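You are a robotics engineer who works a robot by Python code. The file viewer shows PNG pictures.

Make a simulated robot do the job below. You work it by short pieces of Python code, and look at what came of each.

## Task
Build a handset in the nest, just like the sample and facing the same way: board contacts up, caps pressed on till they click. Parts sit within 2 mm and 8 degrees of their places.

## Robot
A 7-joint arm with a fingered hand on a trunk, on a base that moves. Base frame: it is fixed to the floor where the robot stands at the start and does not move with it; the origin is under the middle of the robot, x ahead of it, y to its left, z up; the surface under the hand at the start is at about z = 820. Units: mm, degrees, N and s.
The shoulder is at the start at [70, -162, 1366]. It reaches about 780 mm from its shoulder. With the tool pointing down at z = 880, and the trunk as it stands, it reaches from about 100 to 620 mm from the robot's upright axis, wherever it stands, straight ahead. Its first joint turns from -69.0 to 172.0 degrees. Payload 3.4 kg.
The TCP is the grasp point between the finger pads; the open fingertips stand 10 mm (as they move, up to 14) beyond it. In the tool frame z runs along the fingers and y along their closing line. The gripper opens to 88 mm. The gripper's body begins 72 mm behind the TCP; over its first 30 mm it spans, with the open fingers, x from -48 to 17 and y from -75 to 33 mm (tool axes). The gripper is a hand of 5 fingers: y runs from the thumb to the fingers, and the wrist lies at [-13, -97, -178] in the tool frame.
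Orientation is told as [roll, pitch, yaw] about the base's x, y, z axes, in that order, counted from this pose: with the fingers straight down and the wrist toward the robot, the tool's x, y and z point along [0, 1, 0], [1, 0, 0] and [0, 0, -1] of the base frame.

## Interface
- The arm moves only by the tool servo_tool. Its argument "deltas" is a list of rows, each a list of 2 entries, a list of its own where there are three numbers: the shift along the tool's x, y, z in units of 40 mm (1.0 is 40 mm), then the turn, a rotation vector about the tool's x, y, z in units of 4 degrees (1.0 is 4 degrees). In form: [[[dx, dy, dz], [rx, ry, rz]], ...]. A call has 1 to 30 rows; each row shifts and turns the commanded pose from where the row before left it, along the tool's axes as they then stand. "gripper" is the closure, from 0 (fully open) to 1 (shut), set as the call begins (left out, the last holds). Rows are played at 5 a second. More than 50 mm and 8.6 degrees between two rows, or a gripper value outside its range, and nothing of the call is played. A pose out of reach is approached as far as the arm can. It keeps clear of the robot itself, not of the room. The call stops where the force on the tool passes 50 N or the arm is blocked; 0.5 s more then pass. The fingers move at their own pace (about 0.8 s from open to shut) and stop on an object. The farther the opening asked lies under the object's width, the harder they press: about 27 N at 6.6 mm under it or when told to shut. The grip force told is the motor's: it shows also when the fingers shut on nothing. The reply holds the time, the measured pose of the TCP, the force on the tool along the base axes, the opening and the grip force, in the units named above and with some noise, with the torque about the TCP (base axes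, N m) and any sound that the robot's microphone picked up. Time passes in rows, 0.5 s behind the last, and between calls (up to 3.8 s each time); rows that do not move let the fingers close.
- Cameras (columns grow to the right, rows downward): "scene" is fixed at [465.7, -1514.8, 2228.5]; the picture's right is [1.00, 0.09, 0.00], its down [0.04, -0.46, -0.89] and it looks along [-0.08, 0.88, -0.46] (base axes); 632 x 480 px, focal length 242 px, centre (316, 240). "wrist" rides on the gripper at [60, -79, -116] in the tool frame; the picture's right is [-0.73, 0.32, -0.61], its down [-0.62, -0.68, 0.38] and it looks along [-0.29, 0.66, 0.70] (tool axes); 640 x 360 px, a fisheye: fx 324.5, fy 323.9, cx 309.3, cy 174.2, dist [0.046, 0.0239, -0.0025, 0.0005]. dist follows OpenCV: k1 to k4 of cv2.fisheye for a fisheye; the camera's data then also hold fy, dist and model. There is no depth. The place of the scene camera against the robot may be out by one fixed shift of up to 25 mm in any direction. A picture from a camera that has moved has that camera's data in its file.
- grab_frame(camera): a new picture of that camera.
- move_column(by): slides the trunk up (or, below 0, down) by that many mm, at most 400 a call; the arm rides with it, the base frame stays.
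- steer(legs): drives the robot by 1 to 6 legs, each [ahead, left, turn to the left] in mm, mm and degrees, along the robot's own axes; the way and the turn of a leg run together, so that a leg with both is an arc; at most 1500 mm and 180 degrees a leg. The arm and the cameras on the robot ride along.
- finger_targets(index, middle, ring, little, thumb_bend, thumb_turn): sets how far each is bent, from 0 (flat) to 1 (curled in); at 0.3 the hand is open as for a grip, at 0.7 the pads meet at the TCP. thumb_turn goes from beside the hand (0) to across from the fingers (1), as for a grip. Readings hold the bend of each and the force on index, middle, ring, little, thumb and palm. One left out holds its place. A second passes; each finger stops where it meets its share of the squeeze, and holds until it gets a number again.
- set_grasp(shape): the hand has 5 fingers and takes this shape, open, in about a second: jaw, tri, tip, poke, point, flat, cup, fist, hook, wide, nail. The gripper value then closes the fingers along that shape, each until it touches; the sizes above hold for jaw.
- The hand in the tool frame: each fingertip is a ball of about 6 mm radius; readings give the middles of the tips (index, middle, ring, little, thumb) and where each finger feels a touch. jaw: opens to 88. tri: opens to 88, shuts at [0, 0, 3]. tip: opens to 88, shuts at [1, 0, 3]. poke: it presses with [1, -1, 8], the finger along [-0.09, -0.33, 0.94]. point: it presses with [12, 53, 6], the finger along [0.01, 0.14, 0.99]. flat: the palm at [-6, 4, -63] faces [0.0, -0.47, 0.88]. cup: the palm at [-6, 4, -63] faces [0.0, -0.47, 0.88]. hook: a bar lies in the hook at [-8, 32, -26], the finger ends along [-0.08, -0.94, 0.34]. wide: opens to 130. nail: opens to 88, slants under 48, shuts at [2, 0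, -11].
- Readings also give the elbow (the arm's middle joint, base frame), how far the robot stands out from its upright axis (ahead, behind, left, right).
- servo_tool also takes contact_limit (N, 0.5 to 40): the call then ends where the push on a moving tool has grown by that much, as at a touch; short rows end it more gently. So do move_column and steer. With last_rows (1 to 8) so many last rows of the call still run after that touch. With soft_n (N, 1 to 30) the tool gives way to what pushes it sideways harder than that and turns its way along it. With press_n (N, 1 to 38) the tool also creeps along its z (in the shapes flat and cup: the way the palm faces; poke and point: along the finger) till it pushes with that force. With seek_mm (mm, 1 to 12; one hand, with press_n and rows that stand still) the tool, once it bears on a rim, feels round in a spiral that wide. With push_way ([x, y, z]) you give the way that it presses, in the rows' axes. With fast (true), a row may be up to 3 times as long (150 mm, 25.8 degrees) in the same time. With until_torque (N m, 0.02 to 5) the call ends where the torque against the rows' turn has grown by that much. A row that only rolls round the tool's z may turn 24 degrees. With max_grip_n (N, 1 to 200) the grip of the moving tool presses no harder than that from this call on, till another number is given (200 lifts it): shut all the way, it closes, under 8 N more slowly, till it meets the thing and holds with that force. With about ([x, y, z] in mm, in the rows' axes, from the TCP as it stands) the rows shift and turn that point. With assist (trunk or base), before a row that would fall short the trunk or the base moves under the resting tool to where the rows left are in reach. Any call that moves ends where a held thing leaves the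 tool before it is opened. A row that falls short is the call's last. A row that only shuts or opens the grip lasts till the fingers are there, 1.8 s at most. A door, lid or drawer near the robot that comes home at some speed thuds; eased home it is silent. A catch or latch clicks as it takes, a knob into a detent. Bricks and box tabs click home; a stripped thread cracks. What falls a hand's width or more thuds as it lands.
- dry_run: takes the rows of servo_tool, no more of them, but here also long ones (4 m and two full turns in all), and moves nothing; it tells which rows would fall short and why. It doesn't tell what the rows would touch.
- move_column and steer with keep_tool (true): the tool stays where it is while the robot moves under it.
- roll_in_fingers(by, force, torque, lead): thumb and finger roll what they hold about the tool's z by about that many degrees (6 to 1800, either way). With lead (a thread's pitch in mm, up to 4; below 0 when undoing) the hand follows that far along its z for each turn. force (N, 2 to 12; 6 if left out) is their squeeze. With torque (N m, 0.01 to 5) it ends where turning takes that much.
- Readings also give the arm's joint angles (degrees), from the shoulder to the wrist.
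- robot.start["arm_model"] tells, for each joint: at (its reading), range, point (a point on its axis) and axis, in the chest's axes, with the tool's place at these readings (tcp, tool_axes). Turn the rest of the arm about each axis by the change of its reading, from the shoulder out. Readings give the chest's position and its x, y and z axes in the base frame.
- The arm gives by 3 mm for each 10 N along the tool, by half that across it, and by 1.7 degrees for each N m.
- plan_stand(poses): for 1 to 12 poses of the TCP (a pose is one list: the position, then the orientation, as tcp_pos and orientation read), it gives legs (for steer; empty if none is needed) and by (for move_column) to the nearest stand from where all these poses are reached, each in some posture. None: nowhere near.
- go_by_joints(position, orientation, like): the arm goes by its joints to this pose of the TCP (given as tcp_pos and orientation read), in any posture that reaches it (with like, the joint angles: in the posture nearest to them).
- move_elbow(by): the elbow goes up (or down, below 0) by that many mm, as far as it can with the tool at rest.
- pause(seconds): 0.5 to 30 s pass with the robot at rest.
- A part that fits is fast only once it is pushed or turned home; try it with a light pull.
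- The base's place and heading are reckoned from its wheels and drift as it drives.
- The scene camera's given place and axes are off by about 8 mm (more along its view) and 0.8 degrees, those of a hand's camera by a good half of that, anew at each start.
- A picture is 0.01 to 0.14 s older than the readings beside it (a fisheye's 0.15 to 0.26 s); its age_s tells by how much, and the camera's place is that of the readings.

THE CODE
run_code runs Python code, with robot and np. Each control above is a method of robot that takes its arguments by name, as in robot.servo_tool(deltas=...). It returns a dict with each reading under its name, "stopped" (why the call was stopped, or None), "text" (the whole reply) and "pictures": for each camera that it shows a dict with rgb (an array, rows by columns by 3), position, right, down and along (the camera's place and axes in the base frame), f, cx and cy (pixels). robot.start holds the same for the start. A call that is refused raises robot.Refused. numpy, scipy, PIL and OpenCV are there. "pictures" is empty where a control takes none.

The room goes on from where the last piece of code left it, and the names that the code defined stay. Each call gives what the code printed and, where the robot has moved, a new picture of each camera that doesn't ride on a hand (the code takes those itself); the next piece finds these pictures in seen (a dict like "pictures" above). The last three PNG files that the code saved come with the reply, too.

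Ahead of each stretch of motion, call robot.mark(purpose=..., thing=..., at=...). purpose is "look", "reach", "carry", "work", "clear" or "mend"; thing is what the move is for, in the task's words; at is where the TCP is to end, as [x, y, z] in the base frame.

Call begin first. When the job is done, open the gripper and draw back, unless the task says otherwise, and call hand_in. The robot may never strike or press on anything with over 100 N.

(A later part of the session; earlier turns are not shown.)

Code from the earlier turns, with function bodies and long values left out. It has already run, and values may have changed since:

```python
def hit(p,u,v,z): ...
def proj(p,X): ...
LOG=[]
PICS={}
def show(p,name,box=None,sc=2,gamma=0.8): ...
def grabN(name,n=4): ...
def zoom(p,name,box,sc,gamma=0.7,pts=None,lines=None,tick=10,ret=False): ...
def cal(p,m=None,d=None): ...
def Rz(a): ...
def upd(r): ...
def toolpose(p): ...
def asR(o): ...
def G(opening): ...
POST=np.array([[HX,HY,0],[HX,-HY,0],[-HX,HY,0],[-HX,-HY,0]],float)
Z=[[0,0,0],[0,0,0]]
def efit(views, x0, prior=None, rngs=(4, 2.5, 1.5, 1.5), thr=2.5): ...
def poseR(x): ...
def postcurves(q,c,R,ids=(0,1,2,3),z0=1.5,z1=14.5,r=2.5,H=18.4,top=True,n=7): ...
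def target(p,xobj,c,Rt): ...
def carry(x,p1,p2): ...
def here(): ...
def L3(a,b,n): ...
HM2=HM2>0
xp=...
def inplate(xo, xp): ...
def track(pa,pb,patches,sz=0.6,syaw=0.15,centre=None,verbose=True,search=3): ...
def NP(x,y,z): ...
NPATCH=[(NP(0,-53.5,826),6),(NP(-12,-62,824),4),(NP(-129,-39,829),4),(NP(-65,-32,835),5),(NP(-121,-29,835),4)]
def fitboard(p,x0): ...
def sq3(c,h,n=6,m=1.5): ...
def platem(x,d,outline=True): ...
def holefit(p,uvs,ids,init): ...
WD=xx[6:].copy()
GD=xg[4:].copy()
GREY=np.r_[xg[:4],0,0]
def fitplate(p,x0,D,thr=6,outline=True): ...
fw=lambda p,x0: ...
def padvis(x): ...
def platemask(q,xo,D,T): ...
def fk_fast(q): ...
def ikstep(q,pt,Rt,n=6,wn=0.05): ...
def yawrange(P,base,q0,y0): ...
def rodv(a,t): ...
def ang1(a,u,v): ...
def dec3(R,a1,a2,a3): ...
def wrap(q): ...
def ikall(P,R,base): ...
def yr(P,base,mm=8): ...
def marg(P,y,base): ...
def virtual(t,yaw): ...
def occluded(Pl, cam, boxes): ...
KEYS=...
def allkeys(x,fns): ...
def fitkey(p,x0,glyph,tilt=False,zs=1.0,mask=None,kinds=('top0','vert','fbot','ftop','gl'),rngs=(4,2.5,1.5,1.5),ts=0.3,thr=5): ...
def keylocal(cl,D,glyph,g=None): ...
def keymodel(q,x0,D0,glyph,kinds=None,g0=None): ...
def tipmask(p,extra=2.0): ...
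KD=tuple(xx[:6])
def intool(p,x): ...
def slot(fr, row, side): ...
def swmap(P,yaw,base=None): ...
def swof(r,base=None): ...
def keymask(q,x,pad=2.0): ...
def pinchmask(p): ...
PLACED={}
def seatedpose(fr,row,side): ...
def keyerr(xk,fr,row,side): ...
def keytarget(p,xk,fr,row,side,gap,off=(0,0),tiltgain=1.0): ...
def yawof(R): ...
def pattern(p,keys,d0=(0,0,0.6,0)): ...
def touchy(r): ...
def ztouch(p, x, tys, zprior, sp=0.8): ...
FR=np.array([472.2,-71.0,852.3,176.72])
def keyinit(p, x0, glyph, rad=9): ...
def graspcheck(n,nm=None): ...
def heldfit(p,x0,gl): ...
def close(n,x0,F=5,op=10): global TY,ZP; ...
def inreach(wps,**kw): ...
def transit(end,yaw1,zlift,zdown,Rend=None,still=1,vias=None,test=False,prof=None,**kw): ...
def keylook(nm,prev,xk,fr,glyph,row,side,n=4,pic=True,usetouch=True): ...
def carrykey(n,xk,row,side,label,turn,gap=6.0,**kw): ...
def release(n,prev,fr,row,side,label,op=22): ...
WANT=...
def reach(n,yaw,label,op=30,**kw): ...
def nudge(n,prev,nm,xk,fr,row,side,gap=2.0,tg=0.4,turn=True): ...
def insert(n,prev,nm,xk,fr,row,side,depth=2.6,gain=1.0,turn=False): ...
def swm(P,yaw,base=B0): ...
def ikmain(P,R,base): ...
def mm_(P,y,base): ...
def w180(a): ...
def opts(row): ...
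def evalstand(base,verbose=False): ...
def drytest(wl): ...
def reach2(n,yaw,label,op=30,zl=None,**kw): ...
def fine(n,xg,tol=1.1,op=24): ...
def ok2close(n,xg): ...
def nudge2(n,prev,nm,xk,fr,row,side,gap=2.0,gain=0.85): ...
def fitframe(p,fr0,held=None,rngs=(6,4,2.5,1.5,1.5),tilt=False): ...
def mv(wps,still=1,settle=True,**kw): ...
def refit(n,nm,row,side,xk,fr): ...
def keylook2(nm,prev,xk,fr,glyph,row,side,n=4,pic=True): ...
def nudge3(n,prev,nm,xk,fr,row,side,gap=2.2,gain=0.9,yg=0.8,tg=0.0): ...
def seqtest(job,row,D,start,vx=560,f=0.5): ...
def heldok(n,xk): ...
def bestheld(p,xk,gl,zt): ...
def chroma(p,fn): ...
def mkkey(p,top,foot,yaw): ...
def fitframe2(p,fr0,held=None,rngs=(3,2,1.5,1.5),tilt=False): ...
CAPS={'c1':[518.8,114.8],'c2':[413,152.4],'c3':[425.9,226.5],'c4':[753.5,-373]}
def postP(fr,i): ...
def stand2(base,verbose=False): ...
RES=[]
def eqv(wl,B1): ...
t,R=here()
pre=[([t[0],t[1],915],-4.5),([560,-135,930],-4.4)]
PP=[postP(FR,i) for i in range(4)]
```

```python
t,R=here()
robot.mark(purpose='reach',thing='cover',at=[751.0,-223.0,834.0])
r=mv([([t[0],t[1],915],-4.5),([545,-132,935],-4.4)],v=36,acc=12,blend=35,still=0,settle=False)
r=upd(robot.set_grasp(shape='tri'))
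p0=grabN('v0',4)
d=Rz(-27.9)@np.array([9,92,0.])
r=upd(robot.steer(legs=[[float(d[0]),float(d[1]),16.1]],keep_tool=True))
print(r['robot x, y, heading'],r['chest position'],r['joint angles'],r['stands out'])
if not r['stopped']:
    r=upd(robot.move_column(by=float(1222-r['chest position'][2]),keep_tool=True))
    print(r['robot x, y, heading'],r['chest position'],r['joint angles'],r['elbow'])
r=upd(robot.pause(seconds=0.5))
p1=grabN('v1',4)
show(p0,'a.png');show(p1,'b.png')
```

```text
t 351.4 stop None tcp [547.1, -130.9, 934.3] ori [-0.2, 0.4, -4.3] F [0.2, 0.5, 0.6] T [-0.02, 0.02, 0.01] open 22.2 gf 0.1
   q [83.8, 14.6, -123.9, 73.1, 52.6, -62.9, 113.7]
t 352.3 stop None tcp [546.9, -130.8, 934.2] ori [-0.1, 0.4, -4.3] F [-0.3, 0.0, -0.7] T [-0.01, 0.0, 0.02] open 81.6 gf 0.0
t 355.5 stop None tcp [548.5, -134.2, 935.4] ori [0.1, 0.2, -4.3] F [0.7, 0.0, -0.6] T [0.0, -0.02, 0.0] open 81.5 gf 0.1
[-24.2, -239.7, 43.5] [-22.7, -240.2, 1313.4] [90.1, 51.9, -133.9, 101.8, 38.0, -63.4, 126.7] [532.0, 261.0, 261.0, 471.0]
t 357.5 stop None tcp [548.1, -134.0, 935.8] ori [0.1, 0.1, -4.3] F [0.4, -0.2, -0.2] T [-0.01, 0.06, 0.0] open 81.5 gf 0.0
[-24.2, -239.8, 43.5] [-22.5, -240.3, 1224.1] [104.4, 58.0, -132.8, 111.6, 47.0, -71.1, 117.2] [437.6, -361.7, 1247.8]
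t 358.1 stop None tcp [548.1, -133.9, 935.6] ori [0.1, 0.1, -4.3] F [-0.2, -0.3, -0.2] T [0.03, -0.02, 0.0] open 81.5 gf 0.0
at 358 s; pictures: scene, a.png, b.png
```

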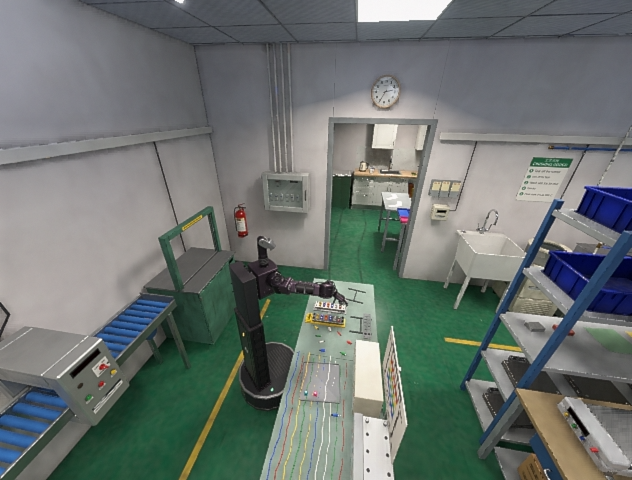

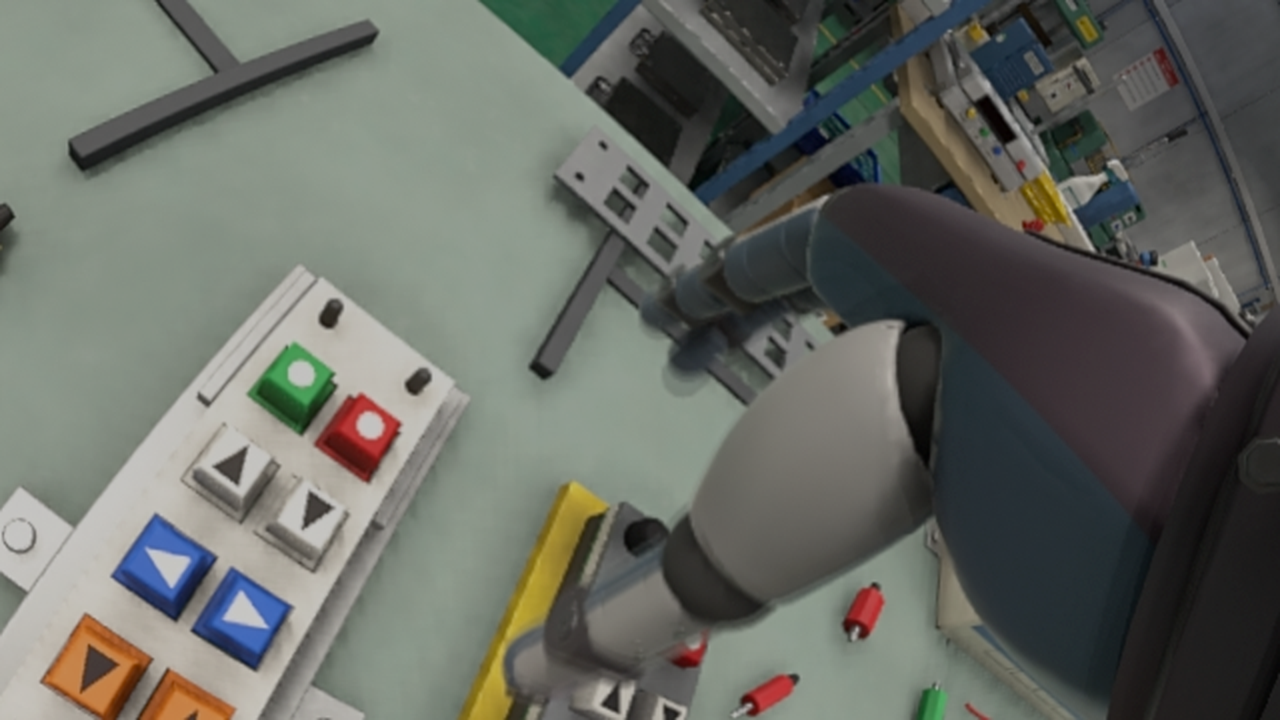

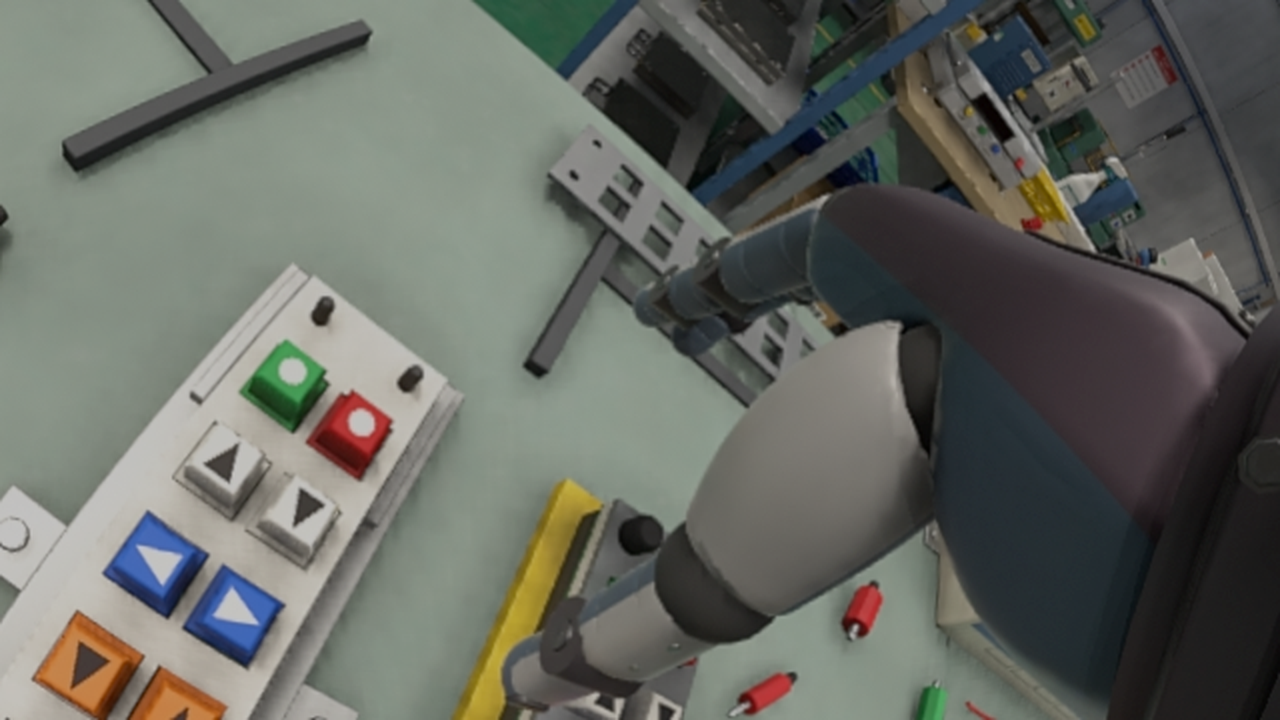

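```python
for k in ('v0','v1'):
    p=PICS[k];f,inf=fitframe(p,FR,None);print(k,f.round(2),inf['n'],inf['mad'])
FR1=f
g0=GREY.copy();g0[0]-=3.5
best=[]
for dx in (-3,0,3):
    for dy in (-3,0,3):
        x0=g0.copy();x0[0]+=dx;x0[1]+=dy
        x,info=efit([(cal(p),lambda x:platem(x,GD,True),HM2)],x0,rngs=(4,3,2,1.5),thr=6,prior=lambda y:np.r_[(y[2]-833.1)*0.4/0.7,y[4:6]*0.4/0.1])
        best.append((info['n']/(1+2*info['mad']),x,info))
best.sort(key=lambda z:-z[0]);gx=best[0][1];print(gx.round(2),best[0][2]['n'],best[0][2]['mad'])
zoom(p,'a.png',(250,50,430,210),5,lines=best[0][2]['lines'][0])
zoom(p,'b.png',(0,120,250,360),4,lines=[l for v in inf['lines'] for l in v])
```

```text
code32:53: RuntimeWarning: invalid value encountered in sqrt
  try: info['sd']=np.sqrt(np.diag(np.linalg.inv(s.jac.T@s.jac)))*0.4
v0 [ 460.12 -157.07  860.57  175.62    0.     -0.  ] 0 nan
v1 [414.87  84.86 932.03 181.46  -0.     0.  ] 0 nan
[ 752.65 -221.42  834.91   85.66    0.08   -0.04] 157 0.1439814756524388
at 358 s; pictures: a.png, b.png
```

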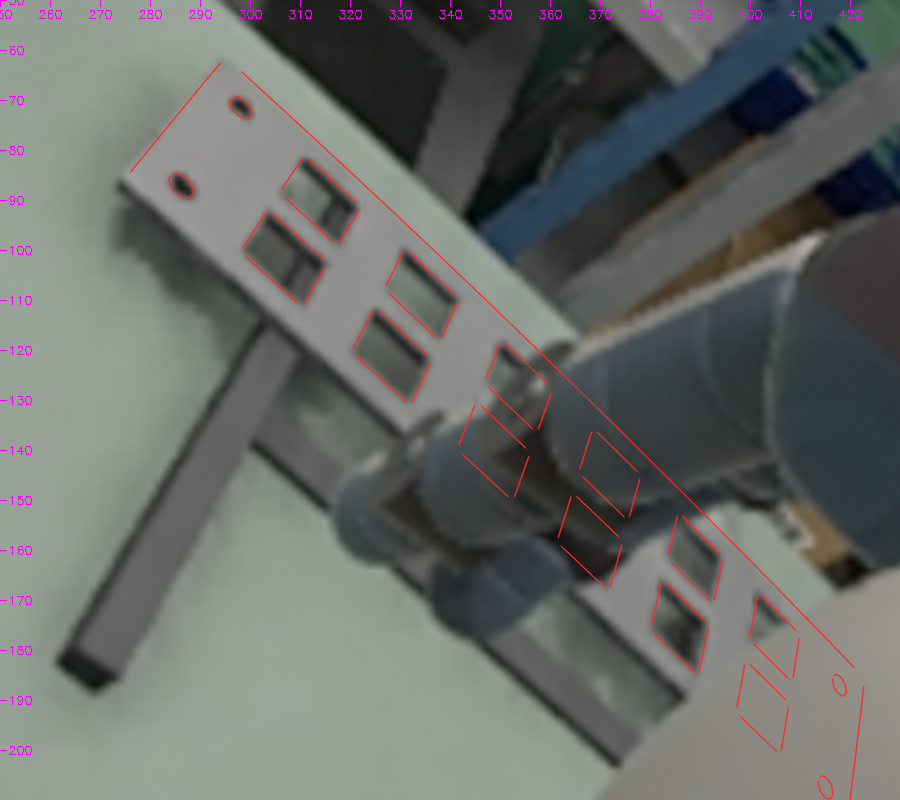

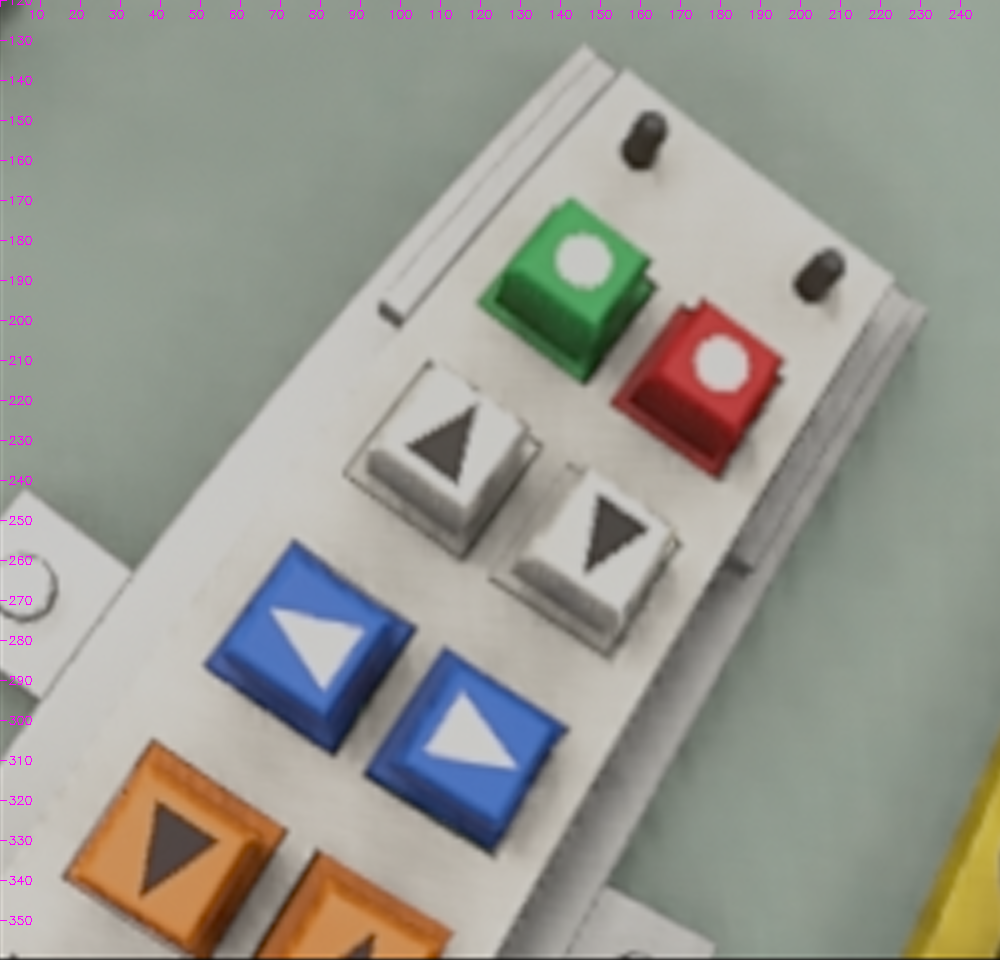

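```python
print(KD)
def stackcurves(q,x,kinds=('gl',),posts=(0,1,2,3),flange=True,zp0=1.5,maxd=300):
    R0=poseR(x);out=[]
    for (row,side),n in PLACED.items():
        s=seatedpose(x,row,side)
        if np.linalg.norm(s[:3]-q['position'])>maxd: continue
        u=proj(q,s[:3])
        if not(5<u[0]<635 and 5<u[1]<355): continue
        s=np.r_[s[:3],x[3]-180+WANT[(row,side)],0,0]
        for k in keymodel(q,s,KD,KEYS[n][3],kinds)(s): out.append((k-x[:3])@R0)
        if flange:
            pc=R0.T@(slot(x,row,side)-x[:3]);cam=R0.T@(q['position']-x[:3])
            for k in sq3(pc,WD[0]-0.15,n=8,m=1.8):
                if ((k.mean(0)-pc)[:2]@(cam-k.mean(0))[:2])>60: out.append(k)
    for k in postcurves(q,x[:3],R0,ids=posts,z0=zp0,z1=7.5,r=2.8,H=10.7,top=False): out.append((k-x[:3])@R0)
    return out
def fitstack(p,x0,mask=None,rngs=(5,3,2,1.5),starts=((0,0),(3,0),(-3,0),(0,3),(0,-3)),zs=3.0,**kw):
    q=cal(p);best=None
    for dx,dy in starts:
        x=np.r_[x0[:4],0,0];x[0]+=dx;x[1]+=dy
        try:
            for rg in (rngs[:2],rngs[2:]):
                cs=stackcurves(q,x,**kw)
                x,inf=efit([(q,lambda y:[k@poseR(y).T+y[:3] for k in cs],HM2 if mask is None else mask)],x,rngs=rg,thr=8,prior=lambda y:np.r_[y[4:6]*100,(y[2]-x0[2])*0.4/zs])
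        except Exception as ex: continue
        sc=inf['n']/(1+2*inf['mad'])
        if np.isfinite(sc) and (best is None or sc>best[0]): best=(sc,x,inf)
    return best[1],best[2]
for k in ('v0','v1'):
    p=PICS[k];f,inf=fitstack(p,FR);print(k,f.round(2),inf['n'],inf['mad'])
zoom(p,'b.png',(0,120,250,360),4,lines=inf['lines'][0])
```

```text
(np.float64(7.471292796853842), np.float64(9.780991863912194), np.float64(18.623912252048527), np.float64(4.6451471228228876), np.float64(1.000683004232297), np.float64(8.610205435158583))
v0 [472.82 -70.29 850.42 176.79   0.    -0.  ] 227 0.2504743057630523
v1 [474.13 -70.43 851.33 176.78   0.    -0.  ] 227 0.2637334890475293
at 358 s; pictures: b.png
```

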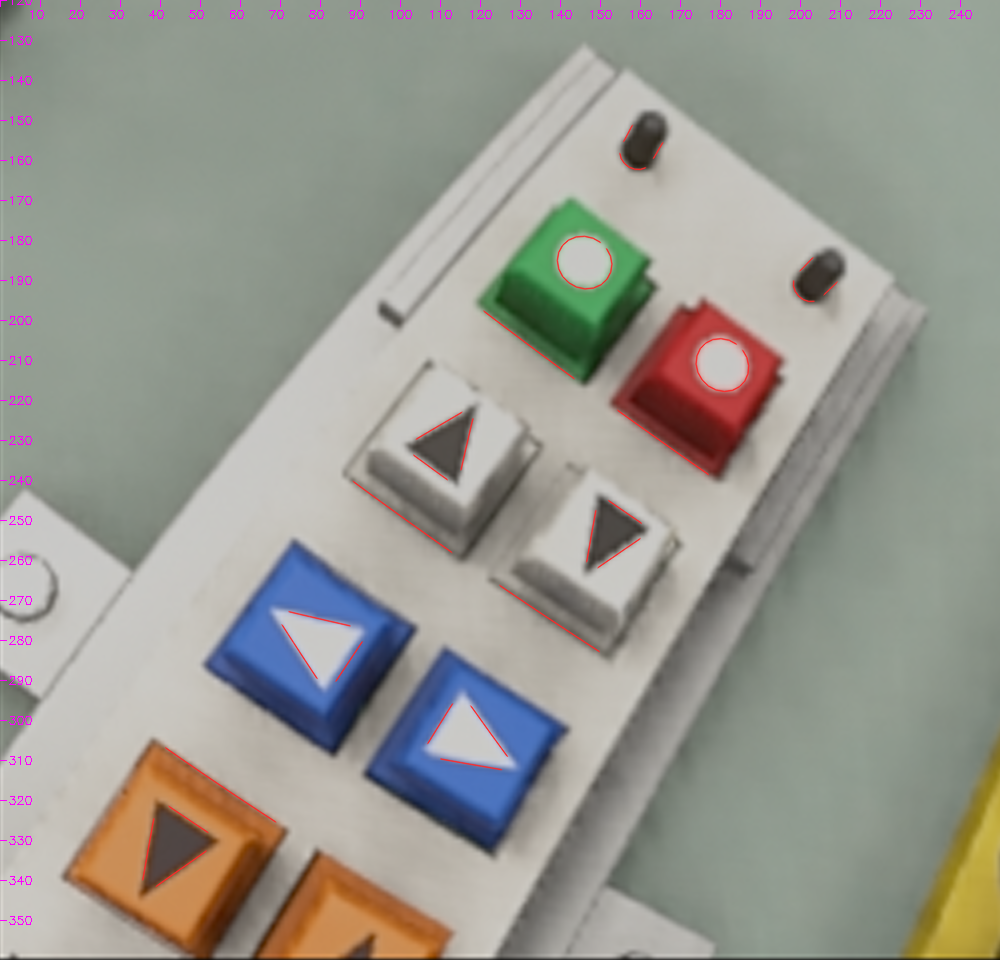

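```python
FR1=np.array([473.6,-71.0,852.3,176.73,0,0])
r=mv([([745,-219,900],-4.4),([753.5,-222.5,866],-4.4)],v=36,acc=12,blend=30,gripper=G(70))
p=grabN('u1',6)
def fitcover(p,x0,starts=((0,0),(2.5,0),(-2.5,0),(0,2.5),(0,-2.5)),prior=None,mask=None,D=None):
    best=[]
    for dx,dy in starts:
        x=np.array(x0,float).copy();x[0]+=dx;x[1]+=dy
        x,info=efit([(cal(p),lambda x:platem(x,GD if D is None else D,True),HM2 if mask is None else mask)],x,rngs=(4,3,2,1.5),thr=6,prior=prior)
        best.append((info['n']/(1+2*info['mad']),x,info))
    best.sort(key=lambda z:-z[0]);print('cover',best[0][1].round(2),best[0][2]['n'],'mad %.2f'%best[0][2]['mad'])
    return best[0][1],best[0][2]
gx,inf=fitcover(p,np.r_[753.5,-222.3,833.3,85.6,0,0])
zoom(p,'a.png',(20,20,480,360),2.6,lines=inf['lines'][0])
t,R=toolpose(p);print(R.T@(gx[:3]-t),r['fingertips'])
```

```text
t 364.0 stop None tcp [751.7, -221.4, 864.0] ori [0.1, 0.1, -4.3] F [-0.4, 0.5, 0.0] T [0.01, -0.03, -0.01] open 70.1 gf 0.1
   q [78.4, 51.7, -116.7, 44.4, 73.9, -35.4, 63.7]
t 364.5 stop None tcp [751.4, -221.7, 863.9] ori [0.1, 0.1, -4.3] F [-0.3, 0.9, 0.8] T [0.01, 0.0, 0.0] open 70.1 gf 0.1
cover [ 752.78 -221.92  832.89   85.63   -0.11    0.07] 269 mad 0.13
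[-0.20961105  1.42374497 31.01123113] [[7.5, 39.5, 4.1], [-6.2, 40.9, 2.9], [-20.9, -6.0, -47.3], [-29.6, -8.0, -52.3], [-0.1, -40.6, 1.3]]
at 365 s; pictures: scene, a.png
```

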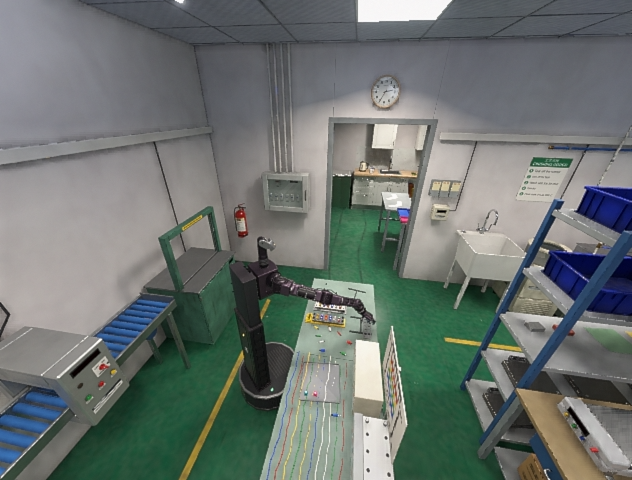

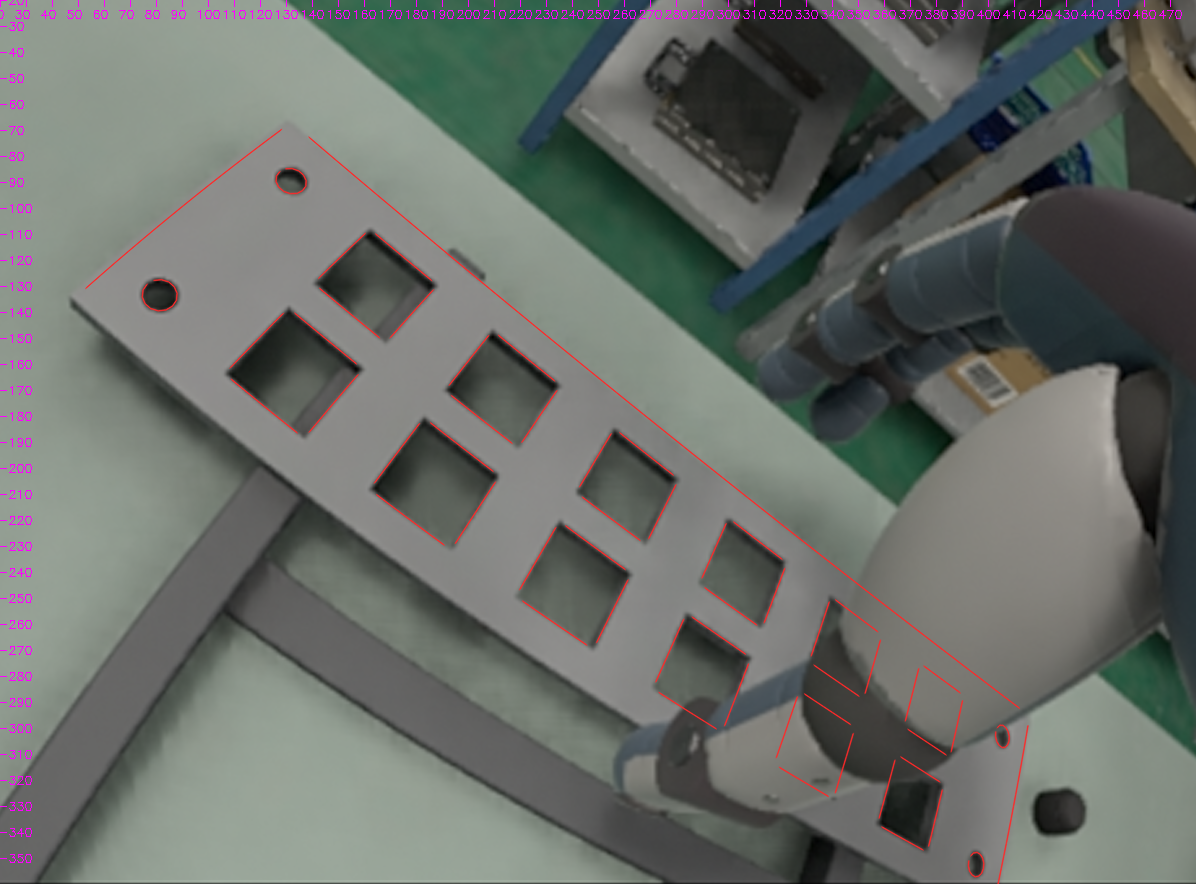

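```python
q=cal(p);Rg=poseR(gx)
def edgez(z): return L3((-112,29,z),(100,29,z),40)@Rg.T+gx[:3]
print((Rg@[0,29,0]).round(1))
for z0 in (0,-3):
    x,info=efit([(q,lambda x:[edgez(x[0])],HM2)],[z0],rngs=(2,1.5,1.5),thr=4);print(z0,x,info['n'],info['mad'])
print('cap4',hit(q,427,332,827.5))
zoom(p,'a.png',(30,110,150,270),7,gamma=0.7,lines=[proj(q,edgez(0)),proj(q,edgez(-3))])
print(hit(q,150,270,823.5),hit(q,150,284,823.5),hit(q,150,255,823.5))
```

```text
[-28.9   2.2  -0.1]
0 [-0.08877642] 25 0.05028533775192304
-3 [-3.83387977] 17 0.11741769320173309
cap4 [ 753.25614441 -367.70625782  827.5       ]
[ 711.02503597 -173.53019022  823.5       ] [ 705.51543932 -176.46009913  823.5       ] [ 716.98608725 -170.27323879  823.5       ]
at 365 s; pictures: a.png
```

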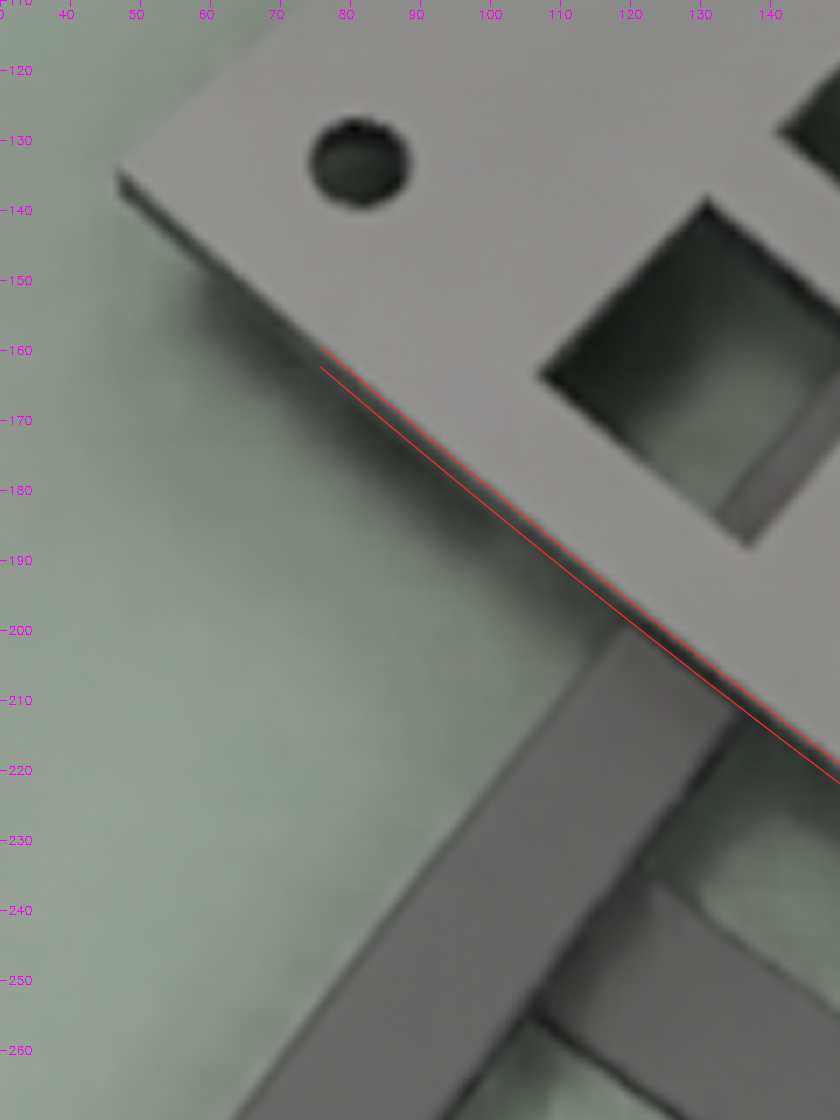

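```python
t,R=toolpose(p)
yw=gx[3]-90
end=gx[:3]+[0,0,1.0]
r=mv([(end+[0,0,12],yw),(end,yw)],v=5,w=2,acc=4,blend=4,vend=1.5,contact_limit=5)
p=grabN('u2',6)
gx,inf=fitcover(p,gx,starts=((0,0),))
t,R=toolpose(p);print(R.T@(gx[:3]-t),r['fingertips'],r.get('touch'),yawof(R)-gx[3])
zoom(p,'a.png',(20,10,480,360),2.6,lines=inf['lines'][0])
```

```text
t 366.5 stop None tcp [753.0, -223.5, 835.3] ori [-0.2, 0.2, -4.4] F [0.9, -0.4, -1.6] T [0.02, -0.01, 0.04] open 70.1 gf 0.0
   q [72.2, 47.2, -114.1, 35.1, 78.3, -32.2, 58.6]
t 367.0 stop None tcp [753.0, -223.6, 835.3] ori [-0.3, 0.2, -4.4] F [0.4, 0.0, -0.1] T [0.03, 0.01, 0.01] open 70.1 gf 0.1
cover [ 753.04 -223.27  833.37   85.66    0.06   -0.1 ] 266 mad 0.16
[0.33873408 0.02181152 1.93338112] [[7.5, 39.5, 4.1], [-6.2, 40.9, 2.9], [-20.9, -6.0, -47.3], [-29.6, -8.0, -52.3], [-0.1, -40.6, 1.3]] None -90.14265643779899
at 367 s; pictures: scene, a.png
```

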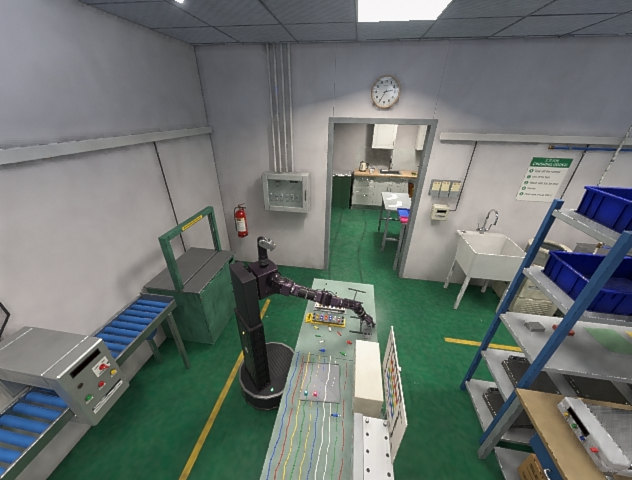

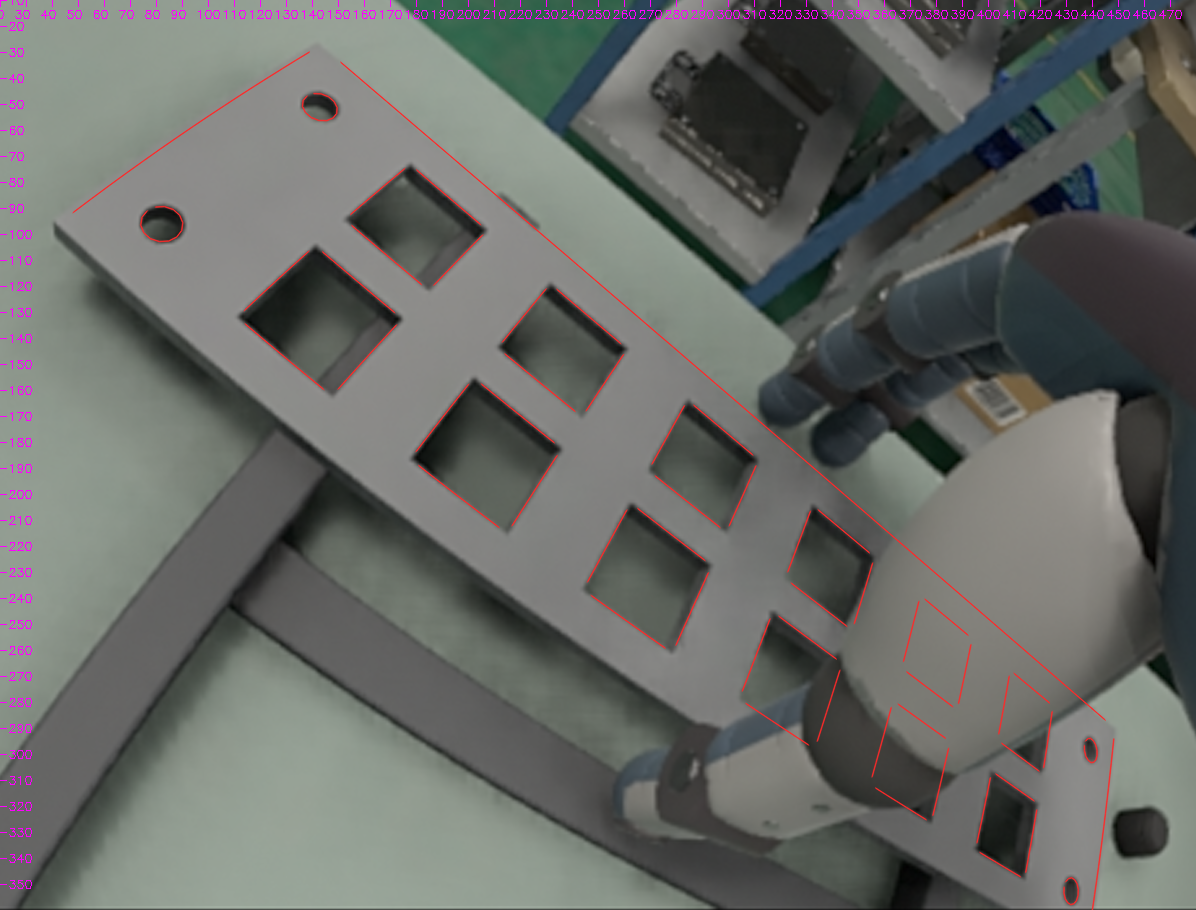

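```python
t,R=here()
r=mv([(t+[0,0,-1.0],R)],v=1.5,acc=2,vend=1.5,contact_limit=4)
p=grabN('u3',6)
gx,inf=fitcover(p,gx,starts=((0,0),))
t,R=toolpose(p);k=R.T@(gx[:3]-t);print(k,r.get('touch'))
if -0.3<k[2]<1.5 and not r.get('touch'):
    r=upd(robot.servo_tool(deltas=[Z]*4,gripper=1.0,max_grip_n=16))
    print(r['fingertips'],r.get('touch'),r['finger forces'])
    p=grabN('u4',6)
    xo,inf=fitcover(p,gx,starts=((0,0),))
    t,R=toolpose(p);print(R.T@(xo[:3]-t))
zoom(p,'a.png',(20,10,480,360),2.6,lines=inf['lines'][0])
```

```text
t 367.6 stop None tcp [754.0, -224.1, 834.5] ori [-0.3, 0.2, -4.4] F [0.5, 0.2, 0.4] T [0.01, 0.0, 0.03] open 70.1 gf 0.1
   q [71.7, 46.8, -113.6, 33.9, 79.1, -32.1, 57.5]
t 368.1 stop None tcp [754.0, -224.0, 834.6] ori [-0.3, 0.2, -4.4] F [-0.5, -0.3, 0.5] T [-0.01, -0.03, 0.02] open 70.1 gf 0.0
cover [ 753.29 -223.38  833.95   85.73    0.16    0.  ] 258 mad 0.15
[ 0.56610066 -0.75026128  0.64785216] None
t 370.1 stop None tcp [754.0, -224.0, 834.5] ori [-0.3, 0.2, -4.4] F [-0.9, -0.9, -0.1] T [0.01, 0.01, -0.01] open 51.8 gf 15.5
[[7.0, 33.6, 4.8], [-6.2, 33.2, 3.4], [-20.8, -6.2, -51.2], [-29.4, -7.3, -54.9], [-0.2, -32.5, 2.4]] [[7.5, 29.1, 4.6], [-6.8, 29.0, 2.3], None, None, [-0.4, -28.5, 3.1]] [7.0, 8.0, 0.1, 0.1, 15.2, 0.0]
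cover [ 754.09 -223.7   833.91   85.82    0.15   -0.01] 260 mad 0.15
[0.31105889 0.07145642 0.59200444]
at 370 s; pictures: scene, a.png
```

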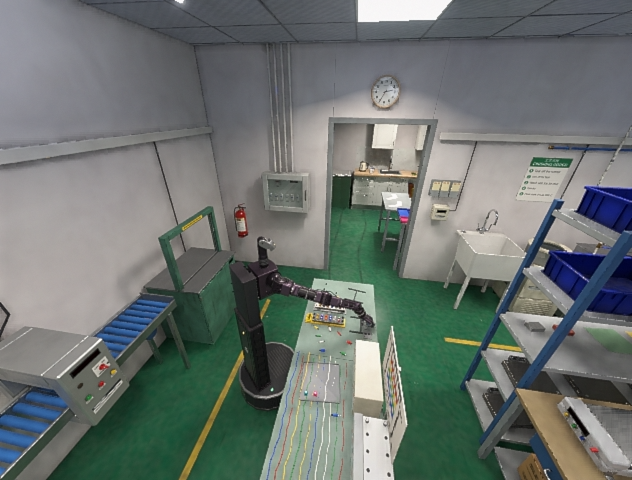

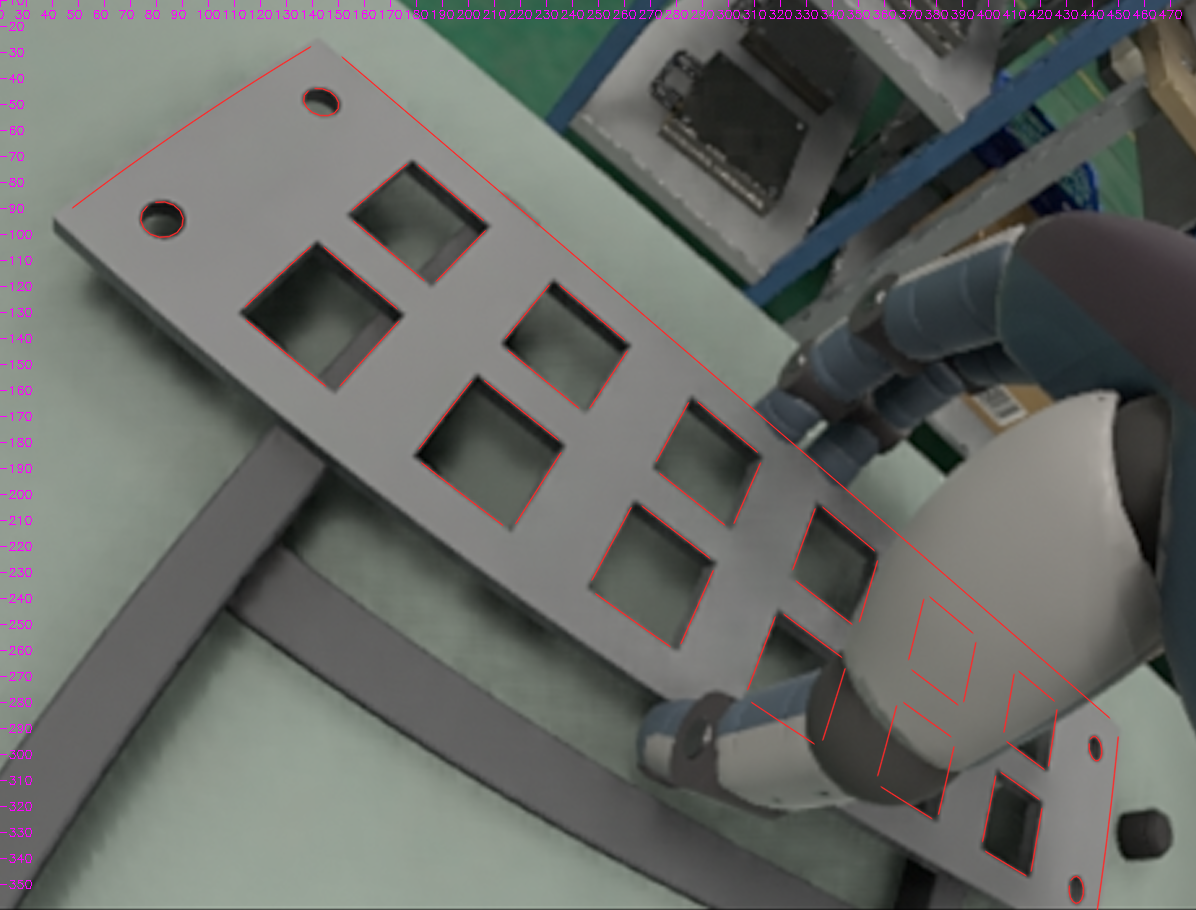

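```python
tA,RA=target(PICS['u4'],xo,[FR1[0],FR1[1],885.0],Rz(FR1[3]))
print(tA,yawof(RA))
t,R=here()
robot.mark(purpose='carry',thing='cover',at=[473.6,-71.0,857.0])
wps=[([t[0],t[1],900],R),([tA[0]+25,tA[1]-14,912],yawof(RA)-6),([tA[0],tA[1],905],RA),(tA,RA)]
r=mv(wps,v=30,w=6,acc=7,blend=30,vend=3,still=0)
print(r['fingertips'],r.get('touch'),r['finger forces'],r['elbow'])
p=grabN('u5',8)
xo,inf=fitcover(p,carry(xo,PICS['u4'],p),starts=((0,0),))
t,R=toolpose(p);print(R.T@(xo[:3]-t))
zoom(p,'a.png',(0,10,480,360),2.6,gamma=0.7,lines=inf['lines'][0])
```

```text
[473.90324858 -71.08900755 885.59367573] 86.47103231422183
t 375.0 stop None tcp [470.2, -70.3, 884.1] ori [-0.3, 0.2, 86.7] F [-0.9, 0.2, -0.8] T [0.0, 0.01, 0.02] open 51.7 gf 16.3
   q [89.1, 63.0, -121.5, 103.9, 78.7, -22.0, 2.4]
t 375.6 stop None tcp [470.3, -70.2, 884.3] ori [-0.3, 0.2, 86.7] F [-1.0, -0.2, -1.1] T [0.0, -0.03, 0.0] open 51.7 gf 16.0
[[7.0, 33.6, 4.8], [-6.2, 33.2, 3.4], [-20.7, -4.2, -54.7], [-29.8, -4.3, -59.1], [1.6, -32.3, 3.3]] [[7.2, 29.2, 3.9], [-6.7, 29.4, 3.8], None, None, [1.2, -28.8, 1.8]] [7.0, 8.0, 0.0, 0.1, 14.9, 0.1] [438.4, -384.3, 1203.1]
cover [469.68 -70.21 883.7  176.42   0.08   0.83] 276 mad 0.18
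[ 0.62148817 -0.04639771  0.593819  ]
at 376 s; pictures: scene, a.png
```

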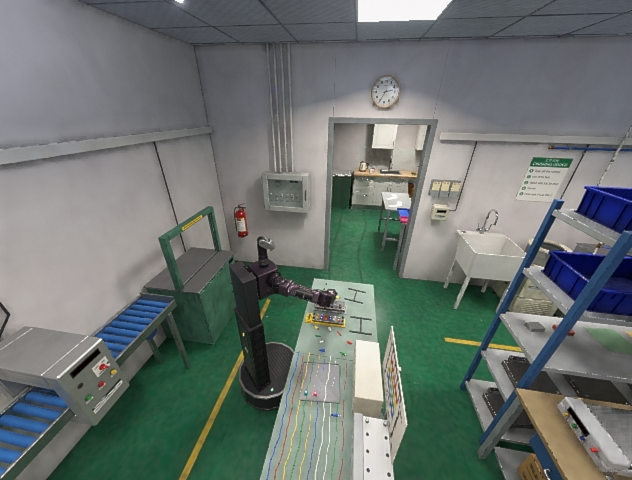

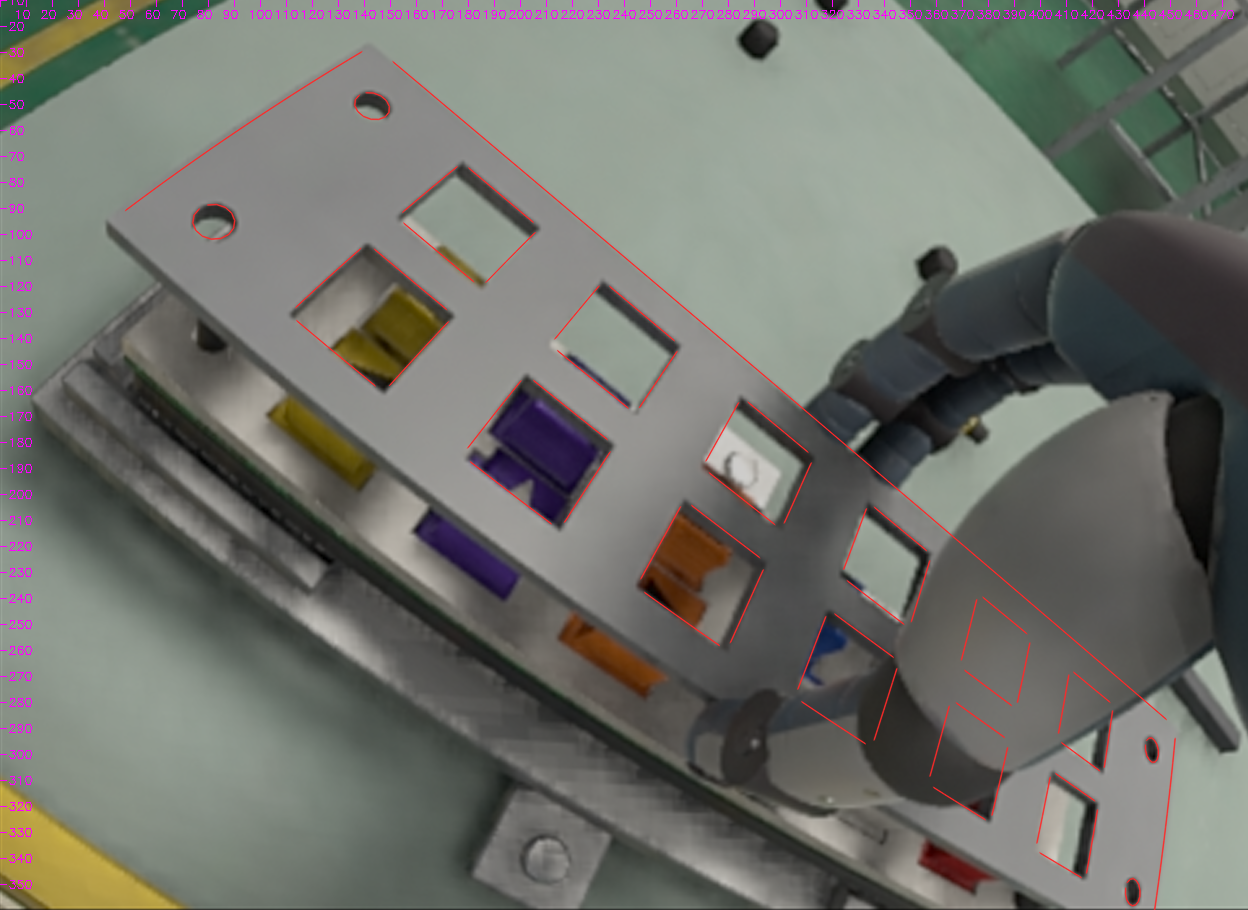

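```python
def stackunder(p,xo,x0,zs=1.5,draw='b.png',kinds=('gl',)):
    q=cal(p);M=HM2|platemask(q,xo,GD,3.5)
    x=np.r_[x0[:4],0,0]
    for rg in ((4,3),(2,1.5,1.5)):
        R0=poseR(x);views=[]
        KM={k:keymask(q,seatedpose(x,*k),0.8) for k in PLACED}
        for (row,side),n in PLACED.items():
            Mk=M.copy()
            for k in KM:
                if k!=(row,side) and np.linalg.norm(slot(x,*k)-q['position'])<np.linalg.norm(slot(x,row,side)-q['position']): Mk|=KM[k]
            s=np.r_[seatedpose(x,row,side)[:3],x[3]-180+WANT[(row,side)],0,0]
            cs=[(k-x[:3])@R0 for k in keymodel(q,s,KD,KEYS[n][3],kinds)(s)]
            pc=R0.T@(slot(x,row,side)-x[:3]);cam=R0.T@(q['position']-x[:3])
            cs+=[k for k in sq3(pc,WD[0]-0.15,n=10,m=1.5) if ((k.mean(0)-pc)[:2]@(cam-k.mean(0))[:2])>60]
            views.append((q,(lambda y,cs=cs:[k@poseR(y).T+y[:3] for k in cs]),Mk))
        cs=[(k-x[:3])@R0 for k in postcurves(q,x[:3],R0,z0=1.0,z1=7.5,r=2.85,H=10.7,top=False)]
        Mk=M.copy()
        for k in KM: Mk|=KM[k]
        views.append((q,(lambda y,cs=cs:[k@poseR(y).T+y[:3] for k in cs]),Mk))
        x,inf=efit(views,x,rngs=rg,thr=7,prior=lambda y:np.r_[y[4:6]*100,(y[2]-x0[2])*0.4/zs])
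    print('stack',x[:4].round(2),inf['n'],'mad %.2f'%inf['mad'],None if inf['sd'] is None else inf['sd'][:4].round(2))
    if draw: zoom(p,draw,(30,60,460,360),3,gamma=0.6,lines=[l for v in inf['lines'] for l in v])
    return x,inf
xs,inf=stackunder(p,xo,FR1)
dg=track(PICS['e1'],PICS['g1'],NPATCH)
d=track(PICS['g1'],p,NPATCH,search=6,syaw=0.4,sz=1.0)
print('by track',(xp+dg+d).round(2),'frame top +7.8')
d=track(PICS['e1'],p,NPATCH,search=6,syaw=0.4,sz=1.0)
print('by track',(xp+d).round(2))
print(inplate(xo,xs))
```

```text
stack [472.67 -70.67 850.83 176.56] 70 mad 0.07 [0.07 0.08 0.16 0.03]
[([0.02, -0.99], 0.86), ([-0.05, -0.97], 0.95), ([0.06, -0.29], 0.86), ([0.42, -0.59], 0.75), ([0.1, -0.52], 0.75)]
track [ 0.26 -1.    0.08 -0.27] [ 0.02  0.01  0.05  0.05  0.02 -0.09 -0.3  -0.08  0.03  0.11]
[([-4.05, 1.58], 0.91), ([-4.05, 1.59], 0.92), ([-3.01, 0.85], 0.84), ([-3.5, 0.88], 0.87), ([-3.04, 0.32], 0.69)]
track [-3.73  1.75 -1.64  0.3 ] [-0.05 -0.04  0.12 -0.03  0.07 -0.19 -0.11  0.06 -0.02  0.27]
by track [472.39 -70.64 843.03 176.73] frame top +7.8
[([-3.97, 0.64], 0.88), ([-4.09, 0.62], 0.9), ([-3.1, 0.68], 0.76), ([-3.19, 0.36], 0.72), ([-4.42, 0.34], 0.72)]
track [-3.56  0.69 -1.06 -0.04] [-0.04 -0.07  0.16  0.01 -0.07 -0.16 -0.4   0.08  1.21  0.1 ]
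by track [472.3  -70.69 843.53 176.66]
[[-3.05  0.55 31.35]
 [-2.96  0.55 31.3 ]
 [-3.07  0.01 34.44]
 [-2.98  0.01 34.39]]
at 376 s; pictures: b.png
```

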